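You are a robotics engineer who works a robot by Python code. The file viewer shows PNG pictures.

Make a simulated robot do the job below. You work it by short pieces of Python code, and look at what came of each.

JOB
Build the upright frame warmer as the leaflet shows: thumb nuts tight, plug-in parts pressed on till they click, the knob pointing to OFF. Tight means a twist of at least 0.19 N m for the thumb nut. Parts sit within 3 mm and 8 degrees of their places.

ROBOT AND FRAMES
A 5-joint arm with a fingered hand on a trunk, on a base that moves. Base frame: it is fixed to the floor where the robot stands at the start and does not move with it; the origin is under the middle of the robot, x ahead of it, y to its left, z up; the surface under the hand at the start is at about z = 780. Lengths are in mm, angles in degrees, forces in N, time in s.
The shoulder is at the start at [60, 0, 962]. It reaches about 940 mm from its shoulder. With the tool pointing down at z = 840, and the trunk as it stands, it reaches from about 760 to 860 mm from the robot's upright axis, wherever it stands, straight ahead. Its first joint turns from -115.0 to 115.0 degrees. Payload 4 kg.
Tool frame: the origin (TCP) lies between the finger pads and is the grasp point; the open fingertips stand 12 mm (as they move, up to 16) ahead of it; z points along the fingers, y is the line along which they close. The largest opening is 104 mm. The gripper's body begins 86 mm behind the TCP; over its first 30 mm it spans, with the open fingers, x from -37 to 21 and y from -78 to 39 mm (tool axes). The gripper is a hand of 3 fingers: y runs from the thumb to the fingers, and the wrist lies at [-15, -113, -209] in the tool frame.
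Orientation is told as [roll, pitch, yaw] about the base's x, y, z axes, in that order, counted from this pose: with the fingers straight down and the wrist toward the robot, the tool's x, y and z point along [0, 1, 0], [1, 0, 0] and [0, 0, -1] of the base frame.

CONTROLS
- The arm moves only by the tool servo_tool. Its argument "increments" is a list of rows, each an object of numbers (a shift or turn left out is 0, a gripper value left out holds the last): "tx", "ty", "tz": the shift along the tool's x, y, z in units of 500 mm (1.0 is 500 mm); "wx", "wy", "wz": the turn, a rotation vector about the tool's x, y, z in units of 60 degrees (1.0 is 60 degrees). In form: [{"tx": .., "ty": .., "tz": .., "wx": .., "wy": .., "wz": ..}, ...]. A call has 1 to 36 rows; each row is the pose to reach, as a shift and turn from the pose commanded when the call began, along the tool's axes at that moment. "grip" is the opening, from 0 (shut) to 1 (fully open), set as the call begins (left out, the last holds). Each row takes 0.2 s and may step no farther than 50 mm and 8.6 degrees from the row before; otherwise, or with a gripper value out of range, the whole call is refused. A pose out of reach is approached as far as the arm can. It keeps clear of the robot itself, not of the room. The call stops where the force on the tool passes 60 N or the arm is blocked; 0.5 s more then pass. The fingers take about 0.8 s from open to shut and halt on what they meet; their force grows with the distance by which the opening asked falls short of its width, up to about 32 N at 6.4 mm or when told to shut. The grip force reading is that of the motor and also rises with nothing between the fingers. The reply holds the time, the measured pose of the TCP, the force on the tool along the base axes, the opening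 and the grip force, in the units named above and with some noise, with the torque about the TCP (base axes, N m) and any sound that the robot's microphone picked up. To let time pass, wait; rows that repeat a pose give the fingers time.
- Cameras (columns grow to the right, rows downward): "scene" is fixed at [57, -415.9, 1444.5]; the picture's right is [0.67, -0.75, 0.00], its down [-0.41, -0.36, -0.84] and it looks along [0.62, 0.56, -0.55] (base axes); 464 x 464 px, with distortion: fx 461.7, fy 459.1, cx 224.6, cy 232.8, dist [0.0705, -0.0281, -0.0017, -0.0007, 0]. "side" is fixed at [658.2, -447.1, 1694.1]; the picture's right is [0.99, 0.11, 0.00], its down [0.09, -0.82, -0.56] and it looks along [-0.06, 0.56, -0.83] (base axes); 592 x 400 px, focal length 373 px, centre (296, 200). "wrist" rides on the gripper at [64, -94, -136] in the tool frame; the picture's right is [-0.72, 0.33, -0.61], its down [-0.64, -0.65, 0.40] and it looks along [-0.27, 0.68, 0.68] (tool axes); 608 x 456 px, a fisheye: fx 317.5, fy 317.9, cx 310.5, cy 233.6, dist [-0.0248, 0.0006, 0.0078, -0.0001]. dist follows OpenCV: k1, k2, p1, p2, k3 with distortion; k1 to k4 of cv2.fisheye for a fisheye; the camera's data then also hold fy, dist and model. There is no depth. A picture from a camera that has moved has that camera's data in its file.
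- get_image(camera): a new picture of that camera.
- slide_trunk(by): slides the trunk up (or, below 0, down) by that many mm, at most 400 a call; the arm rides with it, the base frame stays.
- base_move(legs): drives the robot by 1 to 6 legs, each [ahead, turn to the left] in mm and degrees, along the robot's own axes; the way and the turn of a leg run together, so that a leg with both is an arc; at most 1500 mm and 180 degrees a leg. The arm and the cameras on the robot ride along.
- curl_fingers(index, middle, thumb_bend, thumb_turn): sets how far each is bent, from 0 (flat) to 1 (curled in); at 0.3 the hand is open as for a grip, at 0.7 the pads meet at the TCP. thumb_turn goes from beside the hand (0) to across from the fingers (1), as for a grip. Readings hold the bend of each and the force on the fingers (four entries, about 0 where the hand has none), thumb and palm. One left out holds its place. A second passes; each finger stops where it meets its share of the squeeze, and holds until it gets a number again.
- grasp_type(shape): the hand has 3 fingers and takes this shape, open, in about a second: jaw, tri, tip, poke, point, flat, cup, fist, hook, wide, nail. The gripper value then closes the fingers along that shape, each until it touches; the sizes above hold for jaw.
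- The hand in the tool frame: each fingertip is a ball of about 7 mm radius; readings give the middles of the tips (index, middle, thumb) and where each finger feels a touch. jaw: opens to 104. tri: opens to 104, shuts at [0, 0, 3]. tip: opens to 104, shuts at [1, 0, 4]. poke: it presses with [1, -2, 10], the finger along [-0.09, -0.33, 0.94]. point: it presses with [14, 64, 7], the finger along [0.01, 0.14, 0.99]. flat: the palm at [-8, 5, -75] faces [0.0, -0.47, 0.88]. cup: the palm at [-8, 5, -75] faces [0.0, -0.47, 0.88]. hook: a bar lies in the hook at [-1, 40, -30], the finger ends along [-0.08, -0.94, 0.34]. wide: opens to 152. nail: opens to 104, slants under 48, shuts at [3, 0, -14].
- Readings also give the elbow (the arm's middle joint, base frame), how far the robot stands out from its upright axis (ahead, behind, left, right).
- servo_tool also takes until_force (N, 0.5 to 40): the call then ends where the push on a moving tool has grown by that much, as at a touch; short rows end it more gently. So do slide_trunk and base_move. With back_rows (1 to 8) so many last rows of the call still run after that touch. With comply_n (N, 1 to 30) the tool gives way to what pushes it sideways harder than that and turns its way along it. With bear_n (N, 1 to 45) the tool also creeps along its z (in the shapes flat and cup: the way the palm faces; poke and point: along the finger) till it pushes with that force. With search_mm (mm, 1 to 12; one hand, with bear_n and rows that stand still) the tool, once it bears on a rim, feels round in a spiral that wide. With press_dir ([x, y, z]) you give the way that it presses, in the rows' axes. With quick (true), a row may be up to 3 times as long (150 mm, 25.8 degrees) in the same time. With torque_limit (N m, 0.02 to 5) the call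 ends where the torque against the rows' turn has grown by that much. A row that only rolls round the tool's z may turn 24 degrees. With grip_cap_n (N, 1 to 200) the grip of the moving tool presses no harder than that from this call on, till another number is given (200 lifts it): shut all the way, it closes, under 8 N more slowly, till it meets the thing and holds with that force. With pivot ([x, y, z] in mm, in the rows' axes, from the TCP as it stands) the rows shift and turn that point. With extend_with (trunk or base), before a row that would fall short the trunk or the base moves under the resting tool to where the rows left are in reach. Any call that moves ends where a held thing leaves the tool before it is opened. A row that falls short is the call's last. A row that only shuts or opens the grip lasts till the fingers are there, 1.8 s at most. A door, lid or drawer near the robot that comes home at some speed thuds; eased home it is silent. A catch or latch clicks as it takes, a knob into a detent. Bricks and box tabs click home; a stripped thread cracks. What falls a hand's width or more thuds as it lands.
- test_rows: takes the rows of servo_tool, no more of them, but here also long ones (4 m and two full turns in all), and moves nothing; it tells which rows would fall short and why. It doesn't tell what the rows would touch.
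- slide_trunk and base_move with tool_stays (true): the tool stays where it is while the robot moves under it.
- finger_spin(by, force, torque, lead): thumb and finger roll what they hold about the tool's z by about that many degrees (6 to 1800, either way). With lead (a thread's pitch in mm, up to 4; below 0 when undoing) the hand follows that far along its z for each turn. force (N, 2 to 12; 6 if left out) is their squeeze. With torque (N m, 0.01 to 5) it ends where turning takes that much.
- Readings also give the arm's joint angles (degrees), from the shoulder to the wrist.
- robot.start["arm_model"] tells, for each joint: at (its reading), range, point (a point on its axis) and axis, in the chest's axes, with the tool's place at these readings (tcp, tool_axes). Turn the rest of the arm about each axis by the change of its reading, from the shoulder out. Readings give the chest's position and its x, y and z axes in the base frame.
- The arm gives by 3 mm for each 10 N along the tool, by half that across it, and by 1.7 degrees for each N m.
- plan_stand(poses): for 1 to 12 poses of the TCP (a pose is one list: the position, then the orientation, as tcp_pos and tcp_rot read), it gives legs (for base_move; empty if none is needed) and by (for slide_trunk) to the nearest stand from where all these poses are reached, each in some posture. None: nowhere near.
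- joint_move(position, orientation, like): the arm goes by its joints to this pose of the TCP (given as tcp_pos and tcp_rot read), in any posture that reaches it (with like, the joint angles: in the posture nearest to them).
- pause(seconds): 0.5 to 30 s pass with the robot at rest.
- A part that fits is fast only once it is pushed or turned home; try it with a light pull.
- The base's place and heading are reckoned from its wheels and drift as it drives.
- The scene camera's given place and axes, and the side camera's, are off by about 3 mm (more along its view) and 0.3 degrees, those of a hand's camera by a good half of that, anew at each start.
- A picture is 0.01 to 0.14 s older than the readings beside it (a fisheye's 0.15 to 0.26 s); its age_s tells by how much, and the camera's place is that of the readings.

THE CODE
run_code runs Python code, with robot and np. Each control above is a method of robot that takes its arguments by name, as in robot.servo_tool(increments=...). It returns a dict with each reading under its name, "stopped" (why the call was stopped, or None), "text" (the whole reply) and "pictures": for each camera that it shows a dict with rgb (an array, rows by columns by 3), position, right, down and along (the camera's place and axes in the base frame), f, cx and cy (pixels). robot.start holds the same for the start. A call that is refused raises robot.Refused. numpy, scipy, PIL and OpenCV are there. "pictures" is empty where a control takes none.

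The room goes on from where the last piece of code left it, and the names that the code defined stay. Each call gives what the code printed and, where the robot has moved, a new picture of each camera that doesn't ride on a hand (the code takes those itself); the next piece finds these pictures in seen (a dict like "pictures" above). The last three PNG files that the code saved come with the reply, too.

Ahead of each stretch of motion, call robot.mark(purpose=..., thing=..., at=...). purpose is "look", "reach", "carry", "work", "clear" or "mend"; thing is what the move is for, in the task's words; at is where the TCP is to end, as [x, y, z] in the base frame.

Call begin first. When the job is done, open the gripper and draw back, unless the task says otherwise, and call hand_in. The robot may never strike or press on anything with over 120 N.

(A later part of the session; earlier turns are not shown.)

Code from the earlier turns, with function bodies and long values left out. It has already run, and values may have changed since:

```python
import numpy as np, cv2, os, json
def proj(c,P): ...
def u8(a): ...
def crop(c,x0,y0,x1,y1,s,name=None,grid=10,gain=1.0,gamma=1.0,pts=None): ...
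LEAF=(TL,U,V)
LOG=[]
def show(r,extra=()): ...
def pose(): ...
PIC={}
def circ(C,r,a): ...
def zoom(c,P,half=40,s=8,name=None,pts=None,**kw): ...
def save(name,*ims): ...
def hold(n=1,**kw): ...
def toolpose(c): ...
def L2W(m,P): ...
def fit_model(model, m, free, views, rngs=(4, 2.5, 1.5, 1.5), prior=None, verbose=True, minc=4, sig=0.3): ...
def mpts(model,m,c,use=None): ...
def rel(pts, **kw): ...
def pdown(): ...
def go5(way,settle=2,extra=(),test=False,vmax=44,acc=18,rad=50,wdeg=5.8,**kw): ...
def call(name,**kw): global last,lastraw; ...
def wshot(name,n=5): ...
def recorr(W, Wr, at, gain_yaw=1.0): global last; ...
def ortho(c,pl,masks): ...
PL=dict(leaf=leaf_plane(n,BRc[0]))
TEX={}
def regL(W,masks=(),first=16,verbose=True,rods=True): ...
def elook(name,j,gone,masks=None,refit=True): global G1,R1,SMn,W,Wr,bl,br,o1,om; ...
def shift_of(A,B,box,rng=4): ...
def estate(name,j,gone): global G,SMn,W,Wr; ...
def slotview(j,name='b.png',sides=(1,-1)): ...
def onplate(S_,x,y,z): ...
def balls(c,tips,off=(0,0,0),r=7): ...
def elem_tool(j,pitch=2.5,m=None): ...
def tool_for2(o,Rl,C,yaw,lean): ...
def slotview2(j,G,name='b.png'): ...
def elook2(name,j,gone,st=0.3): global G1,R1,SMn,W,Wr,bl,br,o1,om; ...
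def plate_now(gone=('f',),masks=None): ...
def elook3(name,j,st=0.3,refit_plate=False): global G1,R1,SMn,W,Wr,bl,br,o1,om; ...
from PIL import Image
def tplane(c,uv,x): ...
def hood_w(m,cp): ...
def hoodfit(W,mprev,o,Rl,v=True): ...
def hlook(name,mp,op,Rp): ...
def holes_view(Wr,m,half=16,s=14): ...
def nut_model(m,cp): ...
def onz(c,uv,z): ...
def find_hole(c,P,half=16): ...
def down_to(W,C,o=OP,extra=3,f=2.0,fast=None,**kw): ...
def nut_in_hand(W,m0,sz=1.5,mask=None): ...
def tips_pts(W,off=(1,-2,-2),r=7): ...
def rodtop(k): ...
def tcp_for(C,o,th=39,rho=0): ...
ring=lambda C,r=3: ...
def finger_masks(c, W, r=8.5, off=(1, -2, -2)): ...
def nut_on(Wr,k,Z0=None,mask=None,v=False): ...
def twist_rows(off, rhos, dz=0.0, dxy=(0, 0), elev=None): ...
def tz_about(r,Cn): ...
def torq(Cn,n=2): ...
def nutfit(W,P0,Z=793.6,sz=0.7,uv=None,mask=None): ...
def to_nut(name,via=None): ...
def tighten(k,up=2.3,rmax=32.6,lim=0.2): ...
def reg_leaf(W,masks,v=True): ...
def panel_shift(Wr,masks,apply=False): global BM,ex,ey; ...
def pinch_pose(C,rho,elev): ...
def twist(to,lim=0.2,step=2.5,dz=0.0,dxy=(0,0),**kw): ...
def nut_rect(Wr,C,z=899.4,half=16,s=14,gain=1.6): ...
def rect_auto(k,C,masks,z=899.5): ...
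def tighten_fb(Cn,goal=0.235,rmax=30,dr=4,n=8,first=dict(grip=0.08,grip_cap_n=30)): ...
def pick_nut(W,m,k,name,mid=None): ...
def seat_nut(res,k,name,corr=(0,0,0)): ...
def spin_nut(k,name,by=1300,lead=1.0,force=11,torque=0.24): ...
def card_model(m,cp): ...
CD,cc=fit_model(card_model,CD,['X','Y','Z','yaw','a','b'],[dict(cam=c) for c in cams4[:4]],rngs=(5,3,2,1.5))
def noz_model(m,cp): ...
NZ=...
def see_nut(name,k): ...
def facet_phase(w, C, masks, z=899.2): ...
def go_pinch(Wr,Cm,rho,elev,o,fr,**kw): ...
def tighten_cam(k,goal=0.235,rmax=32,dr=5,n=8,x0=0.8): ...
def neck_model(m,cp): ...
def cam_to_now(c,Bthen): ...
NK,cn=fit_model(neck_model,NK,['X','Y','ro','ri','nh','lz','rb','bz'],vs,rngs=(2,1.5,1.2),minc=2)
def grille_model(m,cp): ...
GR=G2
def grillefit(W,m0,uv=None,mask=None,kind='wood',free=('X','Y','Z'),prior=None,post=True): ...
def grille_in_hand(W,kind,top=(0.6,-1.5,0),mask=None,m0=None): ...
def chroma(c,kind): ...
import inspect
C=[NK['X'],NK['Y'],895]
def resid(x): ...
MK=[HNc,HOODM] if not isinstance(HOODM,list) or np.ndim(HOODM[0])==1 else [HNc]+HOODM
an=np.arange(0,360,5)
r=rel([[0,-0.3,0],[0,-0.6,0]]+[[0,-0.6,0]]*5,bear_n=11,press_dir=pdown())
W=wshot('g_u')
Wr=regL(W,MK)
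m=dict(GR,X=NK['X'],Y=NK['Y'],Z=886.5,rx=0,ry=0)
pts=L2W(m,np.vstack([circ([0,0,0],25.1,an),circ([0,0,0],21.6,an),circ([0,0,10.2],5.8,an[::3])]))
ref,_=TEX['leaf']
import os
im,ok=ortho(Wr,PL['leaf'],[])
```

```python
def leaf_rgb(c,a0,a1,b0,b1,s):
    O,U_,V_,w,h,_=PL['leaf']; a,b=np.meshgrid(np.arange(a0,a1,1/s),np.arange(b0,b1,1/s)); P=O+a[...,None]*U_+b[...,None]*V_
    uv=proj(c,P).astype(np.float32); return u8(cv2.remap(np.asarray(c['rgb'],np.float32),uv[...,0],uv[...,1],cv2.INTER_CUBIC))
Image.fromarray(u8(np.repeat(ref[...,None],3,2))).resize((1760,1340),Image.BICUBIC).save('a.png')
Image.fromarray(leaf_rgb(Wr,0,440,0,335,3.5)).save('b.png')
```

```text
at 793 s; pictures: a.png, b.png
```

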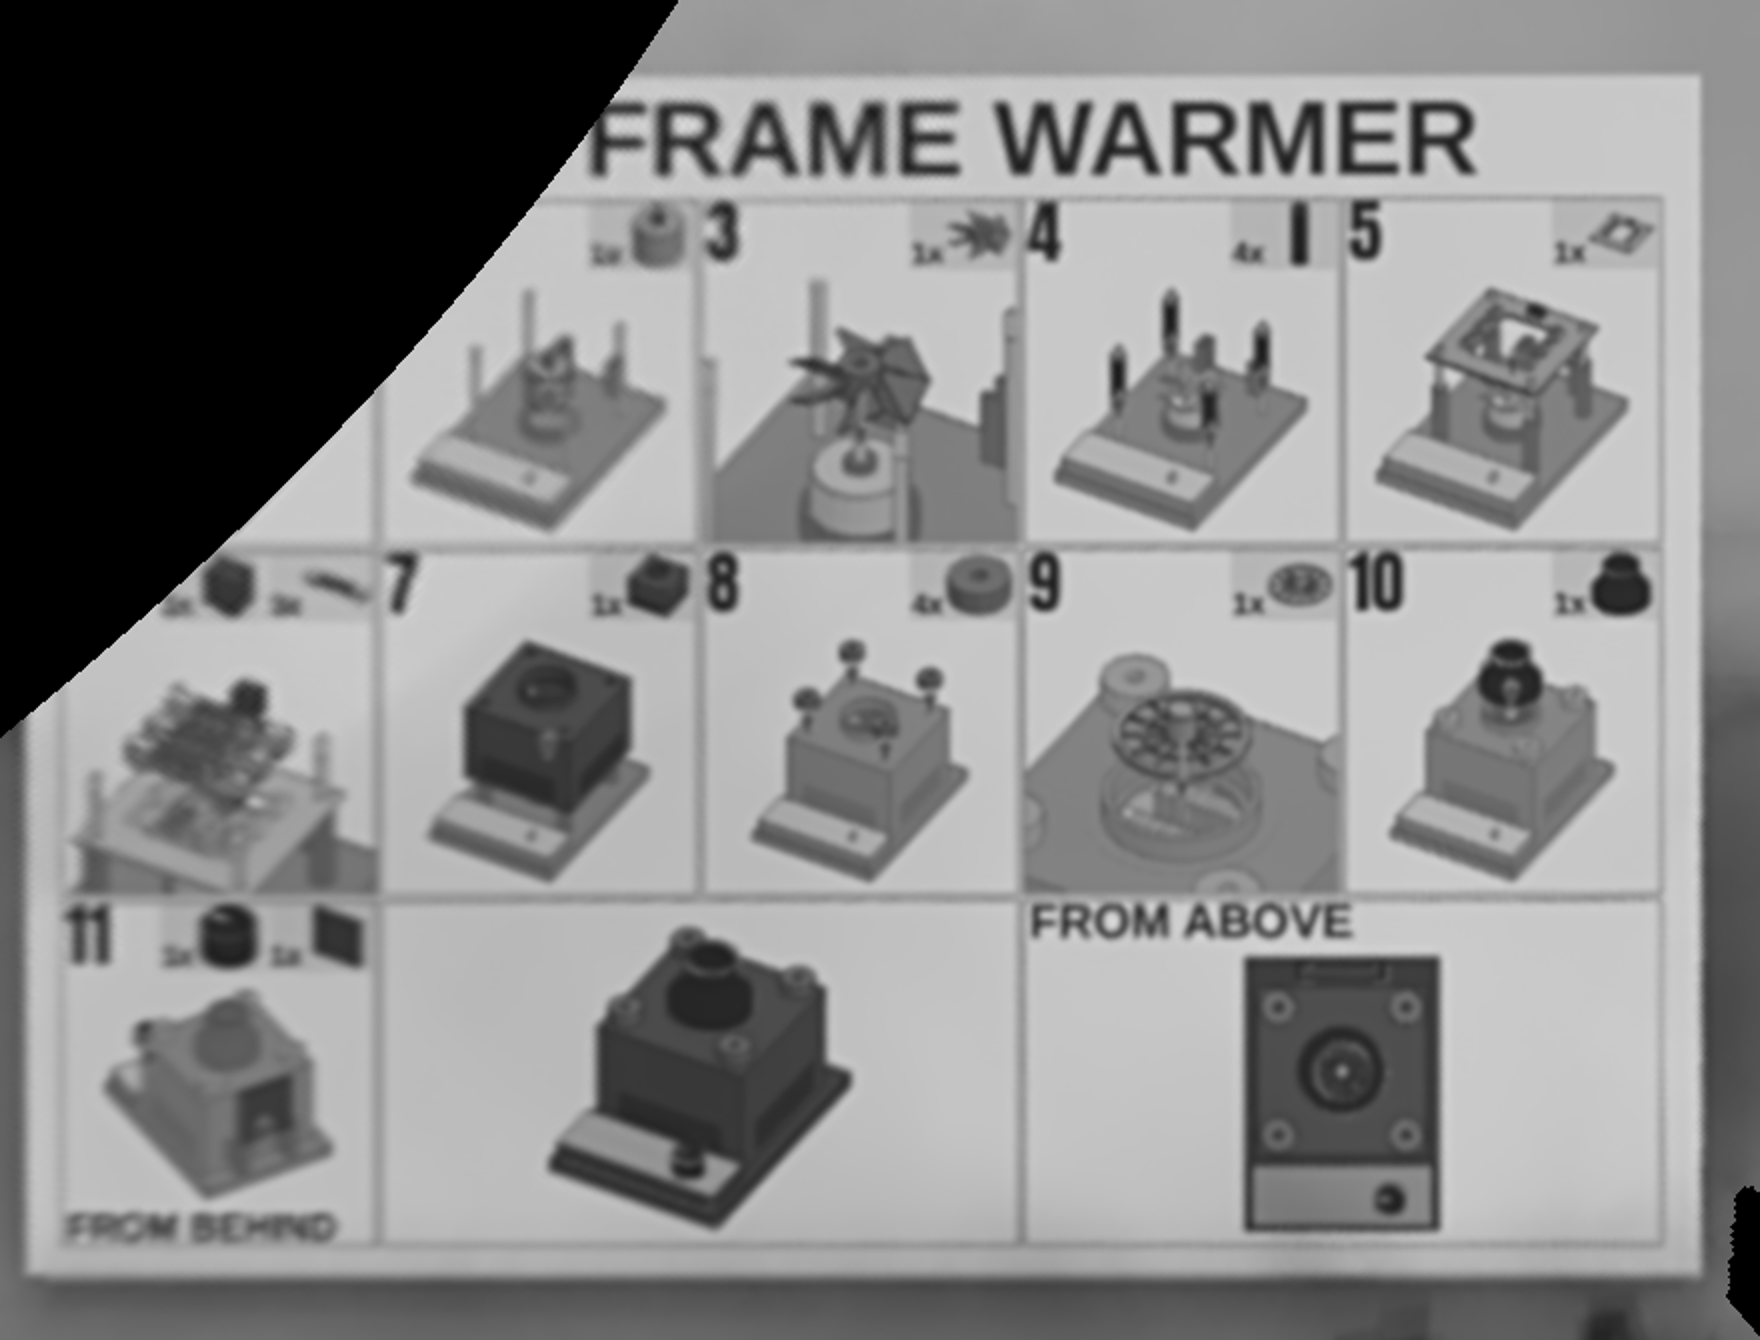

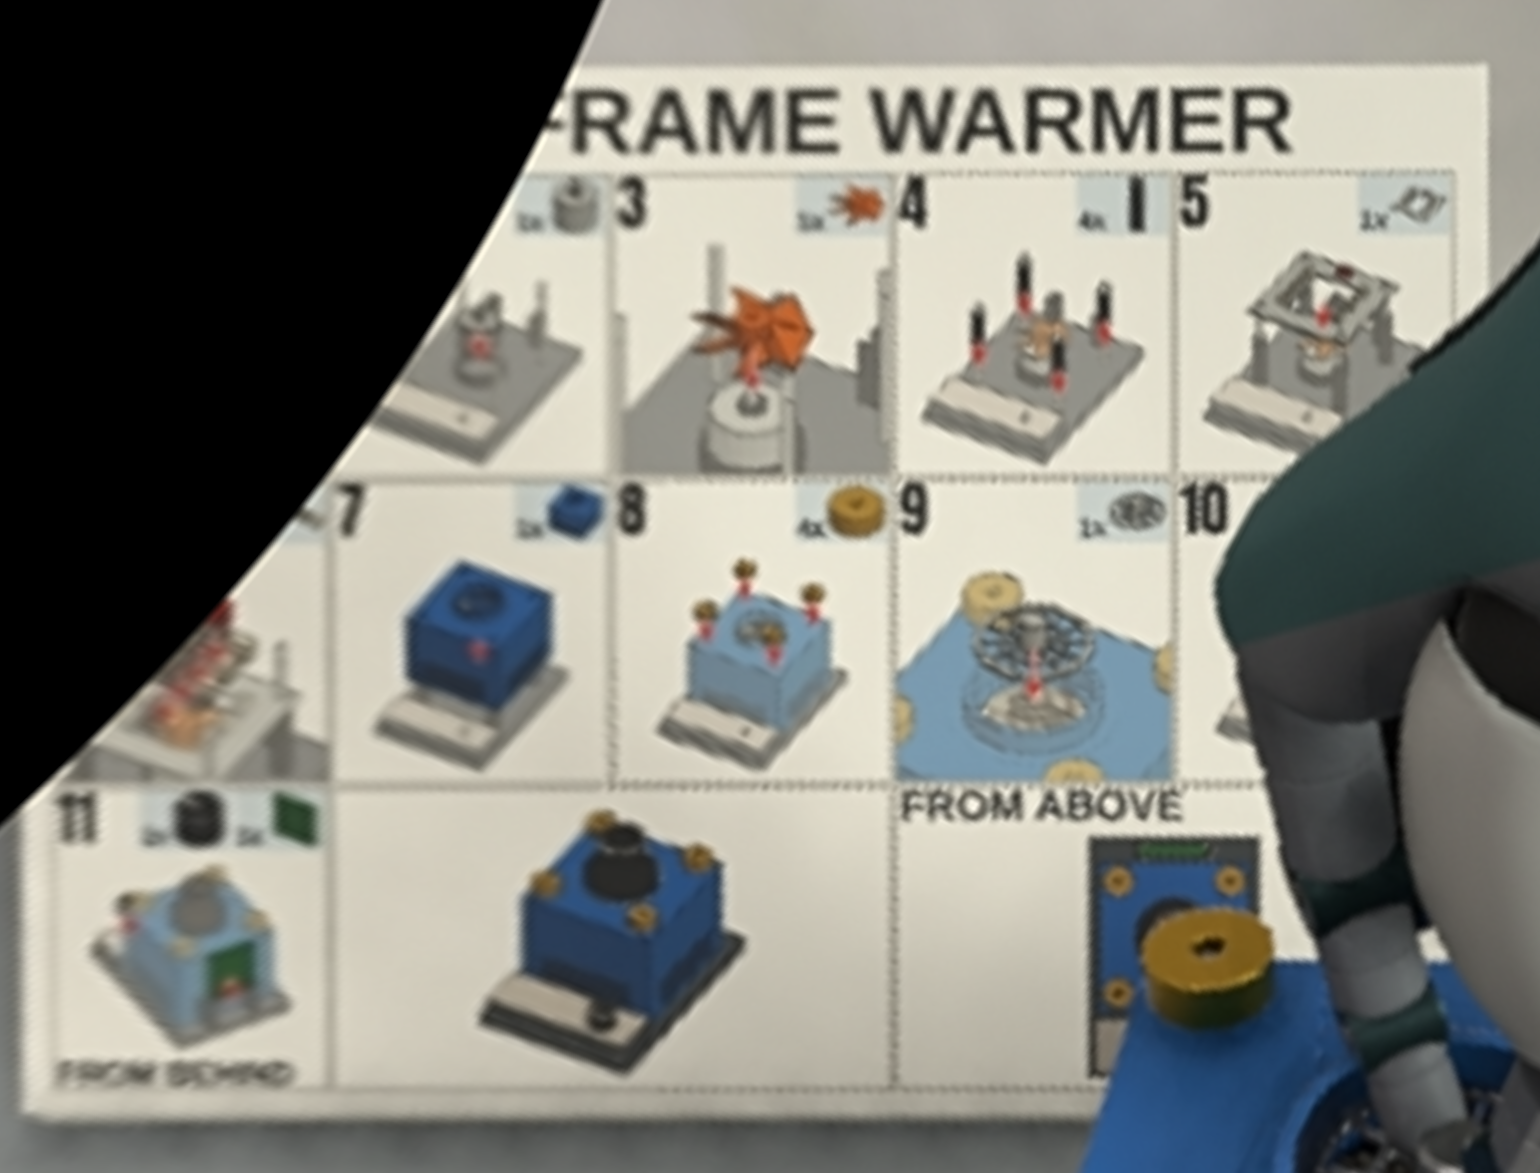

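```python
for i,(n,kw,r) in enumerate(LOG):
    if n=='grasp_type' or ('grip' in kw and kw.get('grip')==0) or 'sound' in ' '.join(r.keys()):
        print(i,n,{k:v for k,v in kw.items() if k!='increments'},r.get('time'),r.get('tcp_pos'),r.get('tcp_rot'),r.get('gripper_width'),r.get('contact_force'),{k:v for k,v in r.items() if 'sound' in k})
```

```text
4 servo_tool {'grip': 0.0} 15.0 [673.7, -251.5, 810.8] [0.1, 0.1, -41.9] 29.2 [0.8, 0.3, -0.6] {}
14 grasp_type {'shape': 'tip'} 38.5 [701.3, 347.5, 932.3] [0.0, -0.1, 7.7] 95.0 [-0.2, 0.1, 0.0] {}
20 servo_tool {'grip': 0.0, 'grip_cap_n': 14} 48.0 [743.5, -208.3, 808.2] [6.4, -0.4, -44.9] 9.4 [0.4, 1.3, 4.9] {}
32 grasp_type {'shape': 'tri'} 85.3 [701.5, 336.9, 927.6] [0.1, 0.5, 6.8] 97.1 [-0.6, -0.3, -0.3] {}
33 grasp_type {'shape': 'tip'} 86.5 [701.5, 336.9, 927.6] [0.1, 0.5, 6.8] 97.8 [0.0, -0.2, 0.3] {}
36 servo_tool {'grip': 0.0, 'grip_cap_n': 22} 92.8 [722.9, 353.6, 830.9] [5.4, 22.1, -9.2] 35.5 [-0.1, -0.9, 0.2] {}
40 servo_tool {'grip': 0.0, 'grip_cap_n': 3} 103.4 [522.0, -39.1, 798.6] [74.2, 2.0, -90.2] 39.4 [-0.9, -0.9, 0.7] {}
43 grasp_type {'shape': 'jaw'} 109.6 [520.7, -40.4, 880.0] [-0.1, -0.2, -35.3] 97.6 [0.0, 0.0, 0.6] {}
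45 servo_tool {'grip': 0.0, 'grip_cap_n': 12} 113.7 [525.6, -38.9, 810.5] [0.0, -0.1, -35.2] 38.1 [-0.2, 0.6, -0.5] {}
52 grasp_type {'shape': 'tri'} 128.5 [702.7, 342.8, 929.0] [-0.1, 0.2, 7.6] 101.7 [-0.2, 0.8, -0.4] {}
55 servo_tool {'grip': 0.0, 'grip_cap_n': 12} 133.5 [716.5, 146.4, 839.1] [0.1, 0.3, -10.6] 5.1 [-0.3, 1.3, -0.3] {}
62 servo_tool {'grip': 0.0, 'grip_cap_n': 12} 150.5 [714.3, 105.6, 838.4] [0.0, 0.0, -13.9] 4.2 [0.4, -0.3, 0.4] {}
69 servo_tool {'grip': 0.0, 'grip_cap_n': 12} 167.4 [713.3, 66.6, 838.8] [0.1, -0.3, -17.6] 6.4 [0.3, 0.0, 0.1] {}
76 servo_tool {'grip': 0.0, 'grip_cap_n': 12} 185.4 [711.0, 26.7, 837.5] [-0.2, -0.1, -20.9] 5.1 [0.0, 0.2, -0.6] {}
83 grasp_type {'shape': 'wide'} 202.5 [836.0, -21.1, 934.7] [-0.1, -0.2, -2.4] 149.4 [-0.2, 0.2, 0.5] {}
106 grasp_type {'shape': 'tri'} 237.9 [630.1, 45.8, 851.3] [-0.2, 0.2, -2.1] 97.1 [-1.0, 0.5, 0.4] {}
108 servo_tool {'grip': 0, 'grip_cap_n': 14} 241.7 [630.7, 45.6, 811.7] [-0.2, 0.2, -2.1] 10.7 [0.9, 0.4, 0.9] {}
137 servo_tool {'grip': 0.0, 'grip_cap_n': 16} 296.0 [604.8, 162.8, 810.4] [0.0, -7.9, -2.1] 5.0 [1.1, 0.5, 0.5] {}
154 servo_tool {'grip': 0.0, 'grip_cap_n': 16} 325.3 [640.5, 161.1, 808.6] [0.1, -2.4, 0.4] 9.7 [1.2, 0.3, -0.2] {}
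167 servo_tool {'grip': 0.0, 'grip_cap_n': 16} 349.1 [672.8, 160.3, 810.3] [0.0, -2.6, -1.9] 4.7 [-1.2, 2.8, 1.6] {}
182 grasp_type {'shape': 'wide'} 375.1 [827.5, 129.7, 935.9] [-0.1, 0.7, -1.7] 148.7 [-0.3, -0.5, -0.4] {}
194 grasp_type {'shape': 'tip'} 397.3 [674.9, 405.4, 930.9] [1.2, 0.0, 30.1] 93.0 [0.7, -0.4, 0.3] {}
197 servo_tool {'grip': 0.0, 'grip_cap_n': 9} 406.0 [622.1, -20.0, 800.9] [-0.5, -1.8, -9.3] 18.1 [-0.1, 0.0, -0.8] {}
206 servo_tool {'grip': 0.0, 'grip_cap_n': 30} 484.2 [735.4, 406.7, 896.6] [0.3, -2.3, 29.0] 15.0 [-1.6, -0.1, -1.2] {}
214 servo_tool {'grip': 0.0, 'grip_cap_n': 9} 499.5 [619.9, -66.3, 799.9] [0.1, -1.9, -15.3] 19.8 [-0.7, 0.1, 0.3] {}
219 servo_tool {'grip': 0.0, 'grip_cap_n': 22} 566.6 [656.5, 301.3, 896.2] [0.2, -1.9, 23.9] 19.2 [-0.3, -1.3, -3.0] {}
248 servo_tool {'grip': 0.0, 'grip_cap_n': 9} 603.6 [618.4, -115.0, 800.5] [0.3, -1.5, -20.7] 20.4 [-0.6, 0.6, 0.8] {}
265 servo_tool {'grip': 0.0, 'grip_cap_n': 9} 684.8 [817.8, -163.1, 801.4] [9.1, -2.0, -30.5] 20.8 [-0.7, 1.0, -0.1] {}
290 servo_tool {'grip': 0.0, 'grip_cap_n': 6} 779.4 [689.6, -53.9, 809.3] [-0.1, -1.4, -12.0] 9.7 [0.0, 0.5, 1.9] {}
at 793 s; pictures: none, as the robot has not moved
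```

```python
for i,(n,kw,r) in enumerate(LOG):
    t=r.get('text','')
    ls=[l for l in t.split('\n') if any(w in l.lower() for w in ('click','thud','sound','snap','crack','heard'))]
    if ls: print(i,n,{k:v for k,v in kw.items() if k!='increments'},r.get('time'),r.get('contact_force'),ls)
for i in range(180,196):
    n,kw,r=LOG[i]; print(i,n,{k:v for k,v in kw.items() if k!='increments'},len(kw.get('increments',[])),r.get('time'),r.get('tcp_pos'),r.get('gripper_width'),r.get('contact_force'),r.get('fingertips'))
for i in (52,54,55,106,107,108,153,154):
    n,kw,r=LOG[i]; print(i,n,{k:v for k,v in kw.items() if k!='increments'},r.get('gripper_width'),r.get('fingertips'))
```

```text
30 servo_tool {'until_force': 24} 82.6 [-0.9, -0.5, 24.2] ['heard: snap']
132 servo_tool {'bear_n': 3.5, 'press_dir': [-0.044321706794846795, -0.21303038627497656, 0.9760397742050914]} 286.2 [-0.1, 0.3, 3.2] ['heard: snap']
148 servo_tool {'until_force': 5} 316.1 [-0.5, -0.4, 1.2] ['heard: snap']
162 servo_tool {'until_force': 12} 341.2 [-0.4, -0.5, 3.6] ['heard: snap']
179 servo_tool {'until_force': 12} 370.8 [0.2, 1.1, 4.1] ['heard: snap']
180 servo_tool {} 8 372.9 [813.4, 255.8, 937.5] 16.9 [0.1, 0.7, 0.1] [[9.4, 15.2, 4.2], [-7.8, 16.2, 4.0], [0.3, -16.1, 3.1]]
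181 base_move {'legs': [[131.71832263241663, 0.0]]} 0 374.2 [827.9, 129.1, 937.1] 16.9 [-0.4, 0.1, 0.3] [[9.4, 15.2, 4.2], [-7.8, 16.2, 4.0], [0.3, -16.1, 3.1]]
182 grasp_type {'shape': 'wide'} 0 375.1 [827.5, 129.7, 935.9] 148.7 [-0.3, -0.5, -0.4] [[6.5, 80.3, -13.1], [-11.0, 79.4, -10.9], [-1.3, -82.1, -12.6]]
183 servo_tool {'grip': 0.92, 'until_force': 5} 7 378.6 [838.8, 124.3, 863.8] 141.4 [-0.3, -1.0, 0.9] [[5.9, 76.2, -9.2], [-10.7, 76.4, -8.0], [-0.5, -76.7, -8.9]]
184 servo_tool {'grip': 0.5, 'grip_cap_n': 26} 1 379.9 [839.4, 123.6, 865.8] 116.7 [-2.7, -1.8, 4.7] [[5.8, 63.2, -0.4], [-10.7, 61.9, 0.9], [0.3, -69.8, -3.7]]
185 servo_tool {} 7 381.7 [838.9, 124.2, 907.7] 114.6 [-0.5, 0.4, -1.8] [[6.5, 65.0, -1.7], [-11.0, 63.1, 1.3], [1.2, -68.1, -2.9]]
186 servo_tool {} 12 384.4 [704.4, 284.1, 989.2] 114.5 [0.2, -0.1, -1.5] [[7.1, 63.5, 0.4], [-10.2, 63.0, 2.0], [-0.7, -68.0, -2.5]]
187 base_move {'legs': [[-72.0, 0.0]]} 0 385.8 [698.0, 355.0, 989.5] 113.3 [0.1, 0.0, -1.7] [[5.2, 63.7, 0.3], [-11.3, 63.2, 3.5], [1.4, -69.2, -3.1]]
188 servo_tool {} 7 387.4 [697.7, 349.6, 941.2] 113.2 [0.6, 0.1, -2.1] [[5.2, 63.7, 0.3], [-11.3, 63.2, 3.5], [1.4, -69.2, -3.1]]
189 servo_tool {'until_force': 3} 8 390.1 [698.7, 352.2, 891.0] 113.3 [0.5, 0.0, -1.9] [[5.2, 63.7, 0.3], [-11.3, 63.2, 3.5], [0.4, -69.6, -3.1]]
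190 servo_tool {'until_force': 4} 6 392.1 [700.1, 351.4, 875.6] 112.5 [0.2, 0.3, -0.7] [[7.3, 64.2, 0.0], [-11.3, 63.2, 3.5], [-0.9, -69.3, -2.4]]
191 servo_tool {'grip': 0.9} 1 393.4 [698.8, 351.9, 875.8] 138.8 [0.3, 0.1, -0.2] [[5.4, 76.0, -7.9], [-10.5, 75.8, -7.1], [-0.6, -77.1, -8.9]]
192 servo_tool {} 4 394.7 [699.7, 350.7, 930.1] 138.0 [0.2, 0.3, 0.0] [[5.6, 75.0, -8.3], [-10.5, 75.8, -7.1], [0.5, -76.2, -7.6]]
193 base_move {'legs': [[170.0, 20.0]]} 0 396.4 [675.5, 403.3, 929.6] 138.0 [0.4, -1.2, 0.1] [[5.6, 75.0, -8.3], [-10.5, 75.8, -7.1], [0.5, -76.2, -7.6]]
194 grasp_type {'shape': 'tip'} 0 397.3 [674.9, 405.4, 930.9] 93.0 [0.7, -0.4, 0.3] [[0.3, 58.6, 2.1], [-8.9, -3.2, -44.8], [0.5, -59.8, 2.5]]
195 servo_tool {'grip': 0.38} 15 402.4 [621.0, -13.2, 827.0] 37.7 [-0.8, 0.1, 0.8] [[-0.8, 25.9, 4.0], [-8.5, -4.4, -47.1], [0.2, -28.3, 2.9]]
52 grasp_type {'shape': 'tri'} 101.7 [[7.8, 57.5, 3.5], [-8.4, 58.7, 3.6], [-0.2, -59.2, 1.8]]
54 servo_tool {} 26.9 [[9.2, 20.1, 4.4], [-8.5, 19.9, 3.9], [0.1, -20.7, 3.3]]
55 servo_tool {'grip': 0.0, 'grip_cap_n': 12} 5.1 [[8.8, 8.5, 4.5], [-9.3, 6.2, 4.3], [-0.4, -10.8, 3.3]]
106 grasp_type {'shape': 'tri'} 97.1 [[8.6, 59.4, 3.3], [-8.2, 59.9, 4.3], [-0.5, -59.6, 0.8]]
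107 servo_tool {'grip': 0.27} 30.3 [[9.1, 21.1, 4.4], [-7.6, 20.4, 3.6], [-0.4, -22.3, 3.2]]
108 servo_tool {'grip': 0, 'grip_cap_n': 14} 10.7 [[8.5, 10.1, 3.7], [-8.5, 9.7, 3.8], [-0.1, -13.2, 2.6]]
153 servo_tool {'grip': 0.135} 15.2 [[8.9, 12.0, 2.8], [-8.6, 12.5, 3.2], [1.1, -11.2, 2.2]]
154 servo_tool {'grip': 0.0, 'grip_cap_n': 16} 9.7 [[7.2, 11.5, 4.3], [-8.0, 10.0, 2.8], [0.7, -9.5, 1.3]]
at 793 s; pictures: none, as the robot has not moved
```

```python
robot.mark(purpose='clear',thing='grille',at=[706,312,940])
r=rel([[0,0.2,1.6],[0,0.2,2.8]])
r=hold(1,grip=0.15)
r=rel([[0,0,4],[0,0,13],[-1,-2,27],[-2,-6,39],[-2,-8,43],[-2,-8,43],[-2,-8,43]])
W=wshot('g_v'); Wr=regL(W,MK)
m=dict(GR,X=NK['X'],Y=NK['Y'],Z=886.5,rx=0,ry=0)
pts=L2W(m,np.vstack([circ([0,0,0],25.1,an),circ([0,0,0],21.6,an),circ([0,0,10.2],5.8,an[::3])]))
save('a.png',zoom(Wr,C,half=50,s=9,gamma=0.6,pts=pts),zoom(Wr,C,half=50,s=9,gamma=0.6))
Image.fromarray(u8(W['rgb'])).save('b.png')
```

```text
stopped=None | time=793.1 | tcp_pos=[708.1, 319.9, 896.7] | tcp_rot=[-2.1, -2.7, 27.16] | contact_force=[0.7, -2.1, 5.2] | ft_torque=[-0.06, 0.11, -0.04] | gripper_width=7.6 | grip_force=6.0
   > touch: [[0.4, 6.4, 4.0], -, [-0.8, -10.9, 8.1]]
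   > joints allow a turn about the tool's z of: [0.0, 0.0]
stopped=None | time=794.9 | tcp_pos=[708.4, 319.9, 897.0] | tcp_rot=[-2.1, -2.7, 27.16] | contact_force=[-0.2, -0.6, 0.6] | ft_torque=[-0.04, 0.0, 0.03] | gripper_width=15.3 | grip_force=0.2 | fingertips=[[1.0, 13.8, 4.2], [-8.5, -4.5, -56.8], [0.1, -15.1, 2.4]] | finger forces=[0.1, 0.0, 0.0, 0.0, 0.1, 0.0]
   > mean force: [-0.19, -0.26, 0.36]
   > joints allow a turn about the tool's z of: [0.0, 0.0]
stopped=None | time=796.5 | tcp_pos=[706.4, 311.7, 937.0] | tcp_rot=[-2.5, -2.6, 26.76] | contact_force=[-1.0, 0.4, 0.2] | ft_torque=[-0.01, 0.01, -0.02] | gripper_width=15.8 | grip_force=0.0
   > mean force: [0.19, -0.09, -0.21]
   > joints allow a turn about the tool's z of: [0.0, 0.0]
g_v tool by camera [705.3 312.4 939.2] [-2.44 -2.6  26.92]
regL {'leaf': 109, 'panel': 26} med 0.022 adj [ 0.7   0.89 -1.18 -0.17  0.    0.04] sd [0.03 0.01 0.06] tool [706.   313.25 938.06] [-2.59 -2.52 26.97]
at 796 s; pictures: scene, side, a.png, b.png
```

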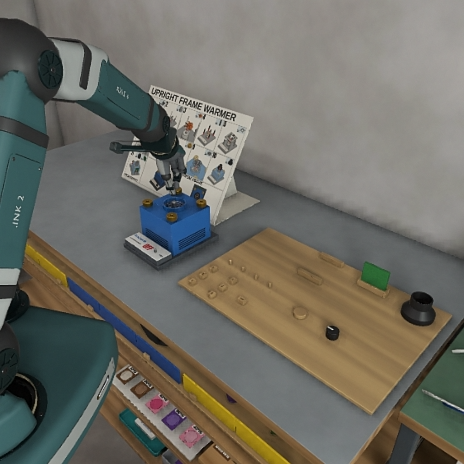

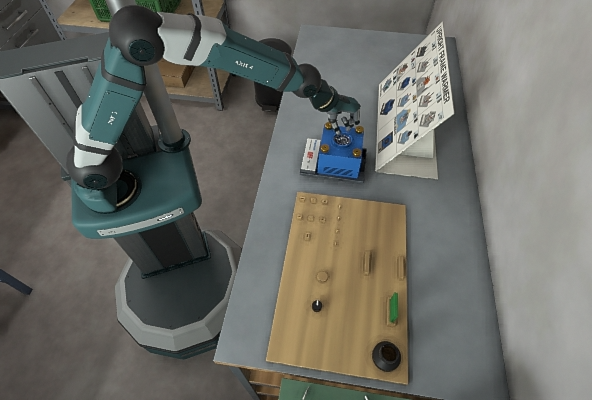

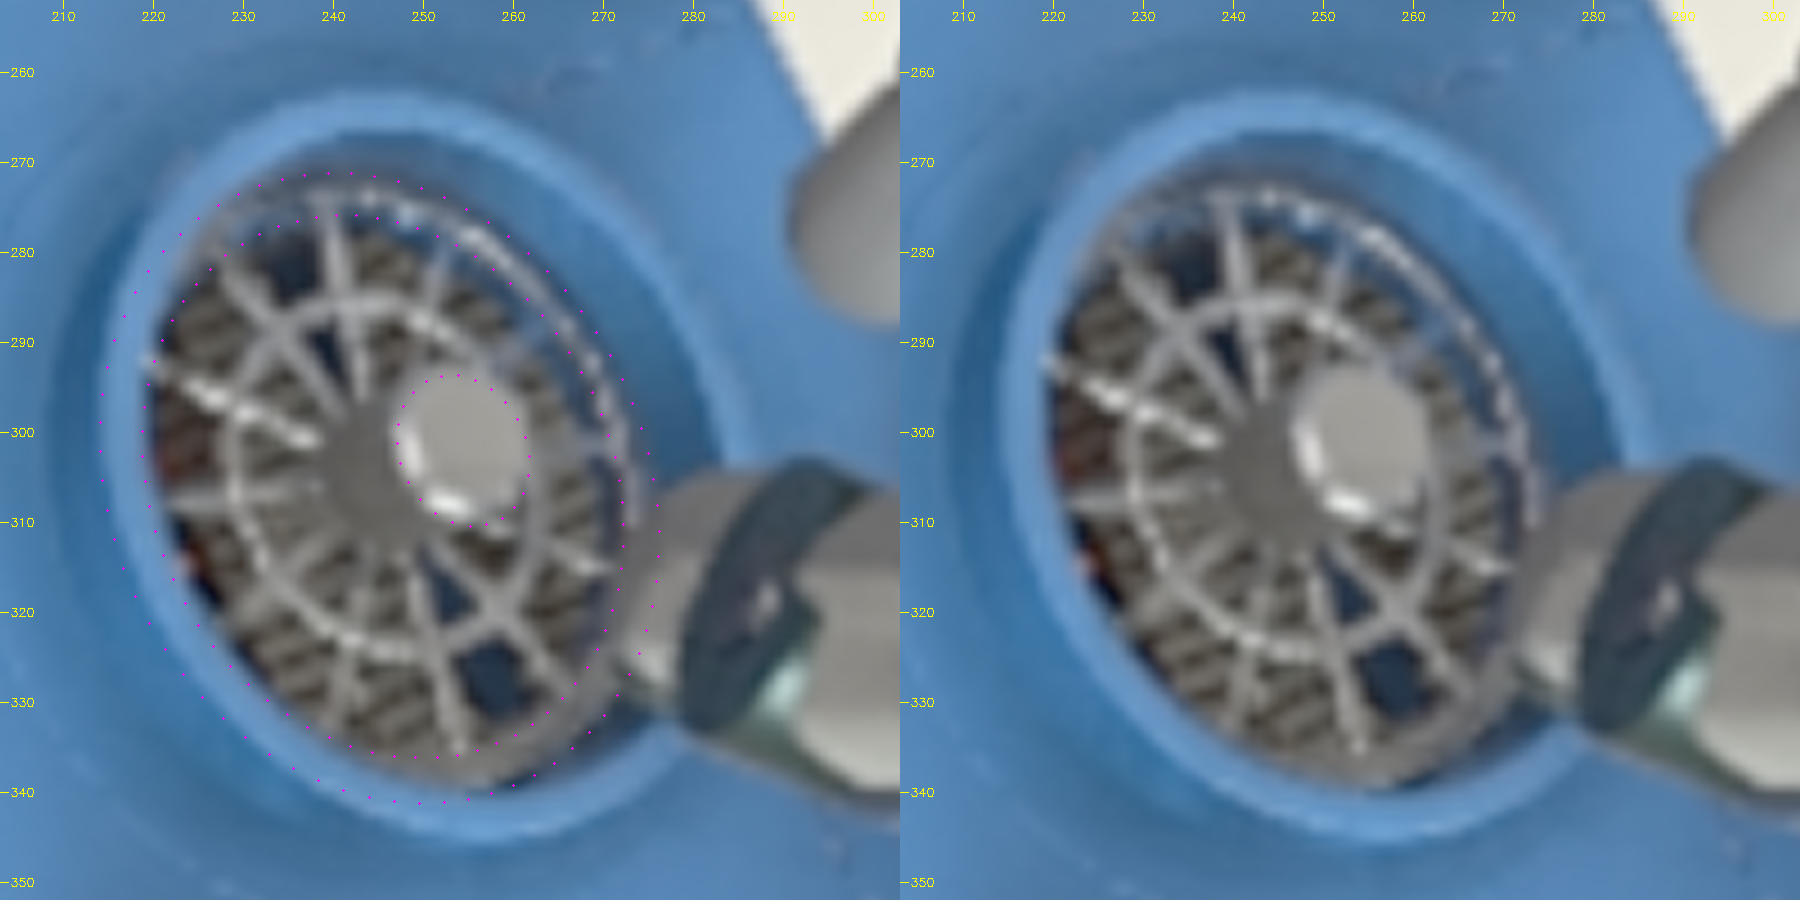

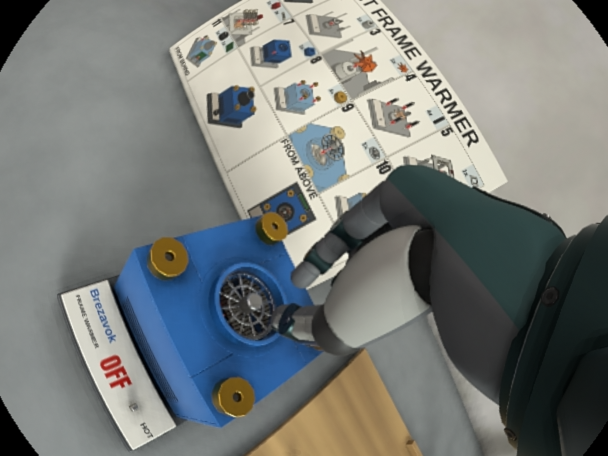

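```python
recorr(W,Wr,pose()[0])
OT=np.array([1.0,-2.0,1.7])   # middle between the tri tips, camera's tool frame
Cn=np.array([NZ['X']-1.5,NZ['Y']-2,NZ['Z']+37.3]); Pn=tcp_for(Cn,OT,39.5,0); print(Pn)
way=[[790,-40,937,39.5,0],[Pn[0]-2,Pn[1]+8,905,39.5,0],[Pn[0],Pn[1],Pn[2]+32,39.5,0]]
Q=go5(way,test=True); print(Q.round(0))
robot.mark(purpose='reach',thing='nozzle',at=[float(x) for x in Pn])
r=call('grasp_type',shape='tri'); show(r)
r=go5(way,grip=0.6,extra=['fingertips'])
W=wshot('z_h'); Image.fromarray(u8(W['rgb'])).save('b.png')
```

```text
recorr by [0.7  0.88 0.  ] 0.04  total at 700,200: [  3.8 -12.6   0. ] -1.0
[ 837.49309573 -249.26367358  827.79901129]
19 every row is in reach
fingertips at the last pose, as now bent (base frame): [[863.0, -236.0, 850.0], [840.0, -238.0, 900.0], [835.0, -226.0, 850.0]]
[[ 709.  303.  937.   40.   -4.]
 [ 715.  277.  937.   40.   -3.]
 [ 724.  239.  937.   40.   -3.]
 [ 734.  198.  937.   40.   -3.]
 [ 743.  158.  937.   40.   -2.]
 [ 753.  118.  937.   40.   -2.]
 [ 762.   78.  937.   40.   -1.]
 [ 772.   37.  937.   40.   -1.]
 [ 781.   -3.  937.   40.   -0.]
 [ 791.  -43.  935.   40.   -0.]
 [ 800.  -83.  930.   40.   -0.]
 [ 809. -123.  924.   40.    0.]
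 [ 818. -163.  917.   40.    0.]
 [ 827. -203.  911.   39.    0.]
 [ 835. -237.  893.   40.    0.]
 [ 837. -247.  870.   40.    0.]
 [ 837. -249.  860.   40.    0.]]
stopped=None | time=797.4 | tcp_pos=[707.0, 312.7, 936.9] | tcp_rot=[-2.5, -2.6, 26.8] | contact_force=[-0.2, 0.8, -0.6] | ft_torque=[-0.02, 0.04, 0.01] | gripper_width=96.6 | grip_force=0.1
stopped=None | time=801.3 | tcp_pos=[845.9, -246.5, 853.4] | tcp_rot=[0.0, -2.0, -23.6] | contact_force=[-0.7, -0.5, -0.2] | ft_torque=[-0.03, -0.02, 0.0] | gripper_width=62.4 | grip_force=0.1 | fingertips=[[9.2, 38.3, 4.7], [-9.1, 39.4, 4.1], [-0.3, -38.9, 2.7]]
   > mean force: [0.34, -0.28, -0.37]
   > joints allow a turn about the tool's z of: [0.0, 0.0]
z_h tool by camera [ 844.3 -245.2  853. ] [  0.01  -1.92 -23.52]
at 801 s; pictures: scene, side, b.png
```

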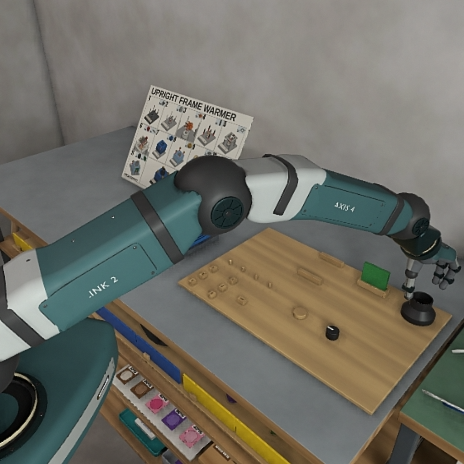

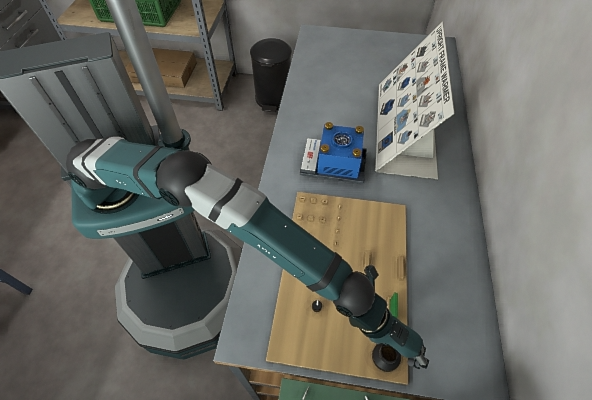

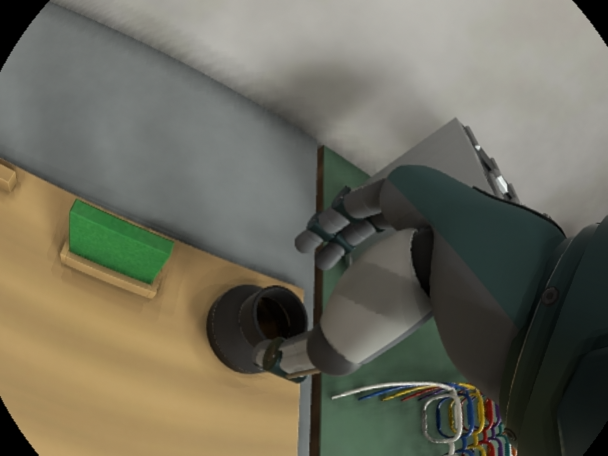

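```python
HZ=np.array([[250,345],[262,335],[290,332],[312,328],[325,290],[345,262],[318,272],[293,250],[300,228],[345,183],[390,163],[608,200],[608,456],[510,456],[440,315],[345,376],[305,386],[265,380]])
m,_=fit_model(noz_model,dict(NZ,X=NZ['X']-1.5,Y=NZ['Y']-2),['X','Y'],[dict(cam=W,masks=[HZ],use=('top_far','bot','side'))],rngs=(6,3,2,1.5))
NZw=m
mc2,_=fit_model(card_model,dict(CD,X=CD['X']-1.5,Y=CD['Y']-2),['X','Y','yaw'],[dict(cam=W,masks=[HZ])],rngs=(6,3,2,1.5))
a=zoom(W,[m['X'],m['Y'],815],half=65,s=7,gamma=0.6,pts=np.vstack([mpts(noz_model,m,W),tips_pts(W)]))
b=zoom(W,[mc2['X'],mc2['Y'],830],half=70,s=7,gamma=0.8,pts=mpts(card_model,mc2,W))
save('a.png',a,b)
```

```text
{'X': '836.13±0.13', 'Y': '-247.42±0.14'}
  view n 42 med 0.23 adj [0. 0. 0. 0. 0. 0.]
{'X': '850.93±0.09', 'Y': '-143.48±0.14', 'yaw': '-2.74±0.39'}
  view n 32 med 0.16 adj [0. 0. 0. 0. 0. 0.]
at 801 s; pictures: a.png
```

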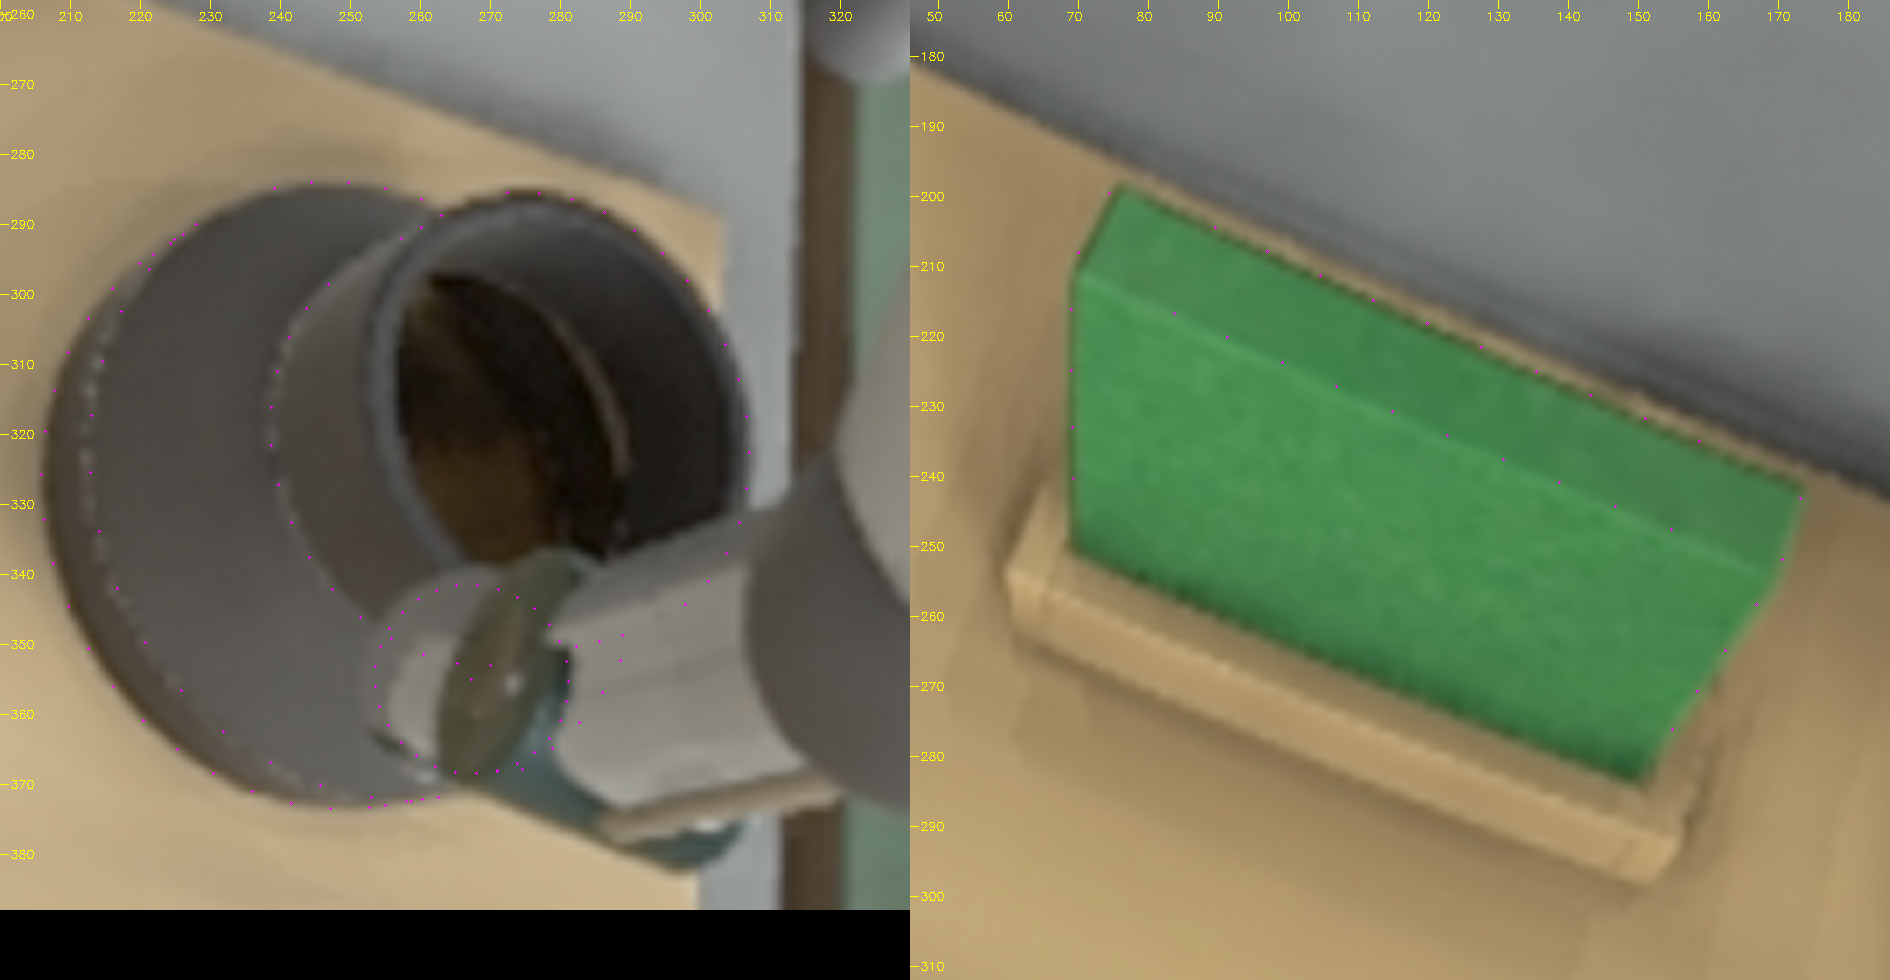

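```python
Cn=np.array([NZw['X'],NZw['Y'],NZw['Z']+36.5])
p,R=toolpose(W); d=Cn-(p+R@OT); print(d)
r=rel([[d[0]*0.7,d[1]*0.7,d[2]*0.2],[d[0],d[1],d[2]*0.55],[d[0],d[1],d[2]*0.88],d,d,d])
W=wshot('z_l')
m,_=fit_model(noz_model,NZw,['X','Y'],[dict(cam=W,masks=[HZ],use=('top_far','bot','side'))],rngs=(4,2,1.5))
p,R=toolpose(W); print('nozzle axis at grip height, in tool',(R.T@(np.array([m['X'],m['Y'],m['Z']+36.5])-p)).round(2))
save('a.png',zoom(W,[m['X'],m['Y'],815],half=80,s=6,gamma=0.6,pts=np.vstack([mpts(noz_model,m,W),tips_pts(W)])))
```

```text
[ -6.74332806  -3.87801382 -26.01452222]
stopped=None | time=802.6 | tcp_pos=[838.6, -249.8, 827.9] | tcp_rot=[-0.2, -2.0, -23.7] | contact_force=[0.2, -0.6, 0.1] | ft_torque=[0.03, 0.06, 0.04] | gripper_width=62.4 | grip_force=0.0
   > mean force: [0.05, -0.11, 0.01]
   > joints allow a turn about the tool's z of: [0.0, 0.0]
z_l tool by camera [ 838.1 -250.2  828.4] [ -0.18  -2.08 -23.66]
{'X': '836.98±0.17', 'Y': '-249.60±0.13'}
  view n 31 med 0.18 adj [0. 0. 0. 0. 0. 0.]
nozzle axis at grip height, in tool [ 0.14 -1.39  3.12]
at 803 s; pictures: scene, side, a.png
```

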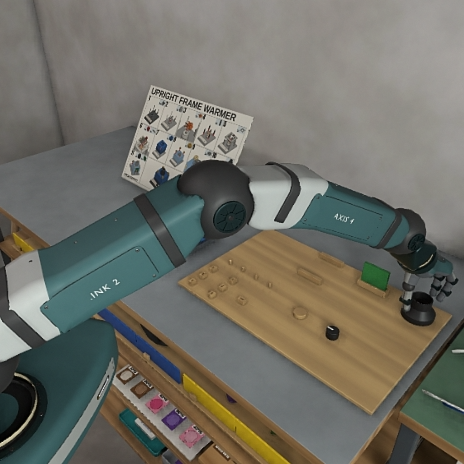

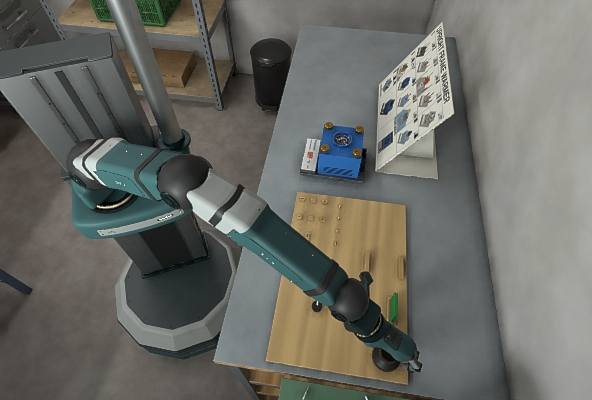

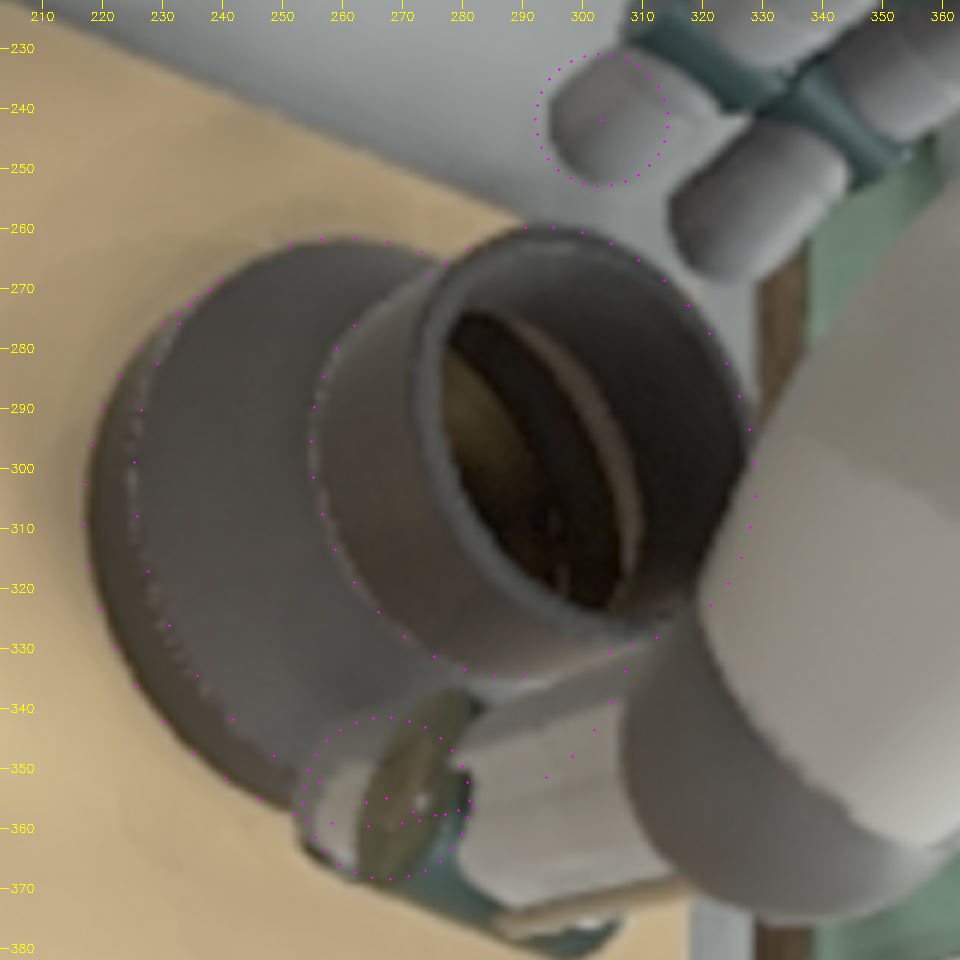

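```python
r=hold(1,grip=0,grip_cap_n=14)
W=wshot('z_g')
HZc=np.array([[255,330],[268,318],[296,318],[312,305],[322,288],[335,275],[318,285],[290,268],[292,245],[345,183],[390,163],[608,200],[608,456],[510,456],[440,315],[345,376],[305,386],[262,365]])
m,_=fit_model(noz_model,m,['X','Y','rx','ry'] if 'rx' in m else ['X','Y'],[dict(cam=W,masks=[HZc],use=('top_far','bot','side'))],rngs=(4,2,1.5))
p,R=toolpose(W); print('nozzle axis at grip height, in tool',(R.T@(np.array([m['X'],m['Y'],m['Z']+36.5])-p)).round(2))
save('a.png',zoom(W,[m['X'],m['Y'],815],half=80,s=6,gamma=0.6,pts=np.vstack([mpts(noz_model,m,W),tips_pts(W)])))
NZg=m
```

```text
stopped=None | time=804.5 | tcp_pos=[838.6, -249.8, 827.8] | tcp_rot=[-0.2, -2.0, -23.7] | contact_force=[-0.5, -0.3, 0.4] | ft_torque=[0.01, -0.02, -0.01] | gripper_width=32.4 | grip_force=13.5 | fingertips=[[9.6, 23.4, 3.6], [-8.3, 21.9, 4.0], [0.1, -25.5, 3.2]] | finger forces=[6.9, 6.1, 0.2, 0.0, 12.8, 0.0]
   > mean force: [-0.2, 0.07, 0.01]
   > touch: [[8.6, 18.9, 4.9], [-8.0, 17.9, 4.8], [-0.6, -21.2, 3.7]]
   > joints allow a turn about the tool's z of: [0.0, 0.0]
z_g tool by camera [ 838.1 -250.2  828.3] [ -0.18  -2.07 -23.66]
{'X': '836.96±0.16', 'Y': '-249.67±0.13'}
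  view n 25 med 0.16 adj [0. 0. 0. 0. 0. 0.]
nozzle axis at grip height, in tool [ 0.07 -1.35  3.  ]
at 805 s; pictures: scene, side, a.png
```

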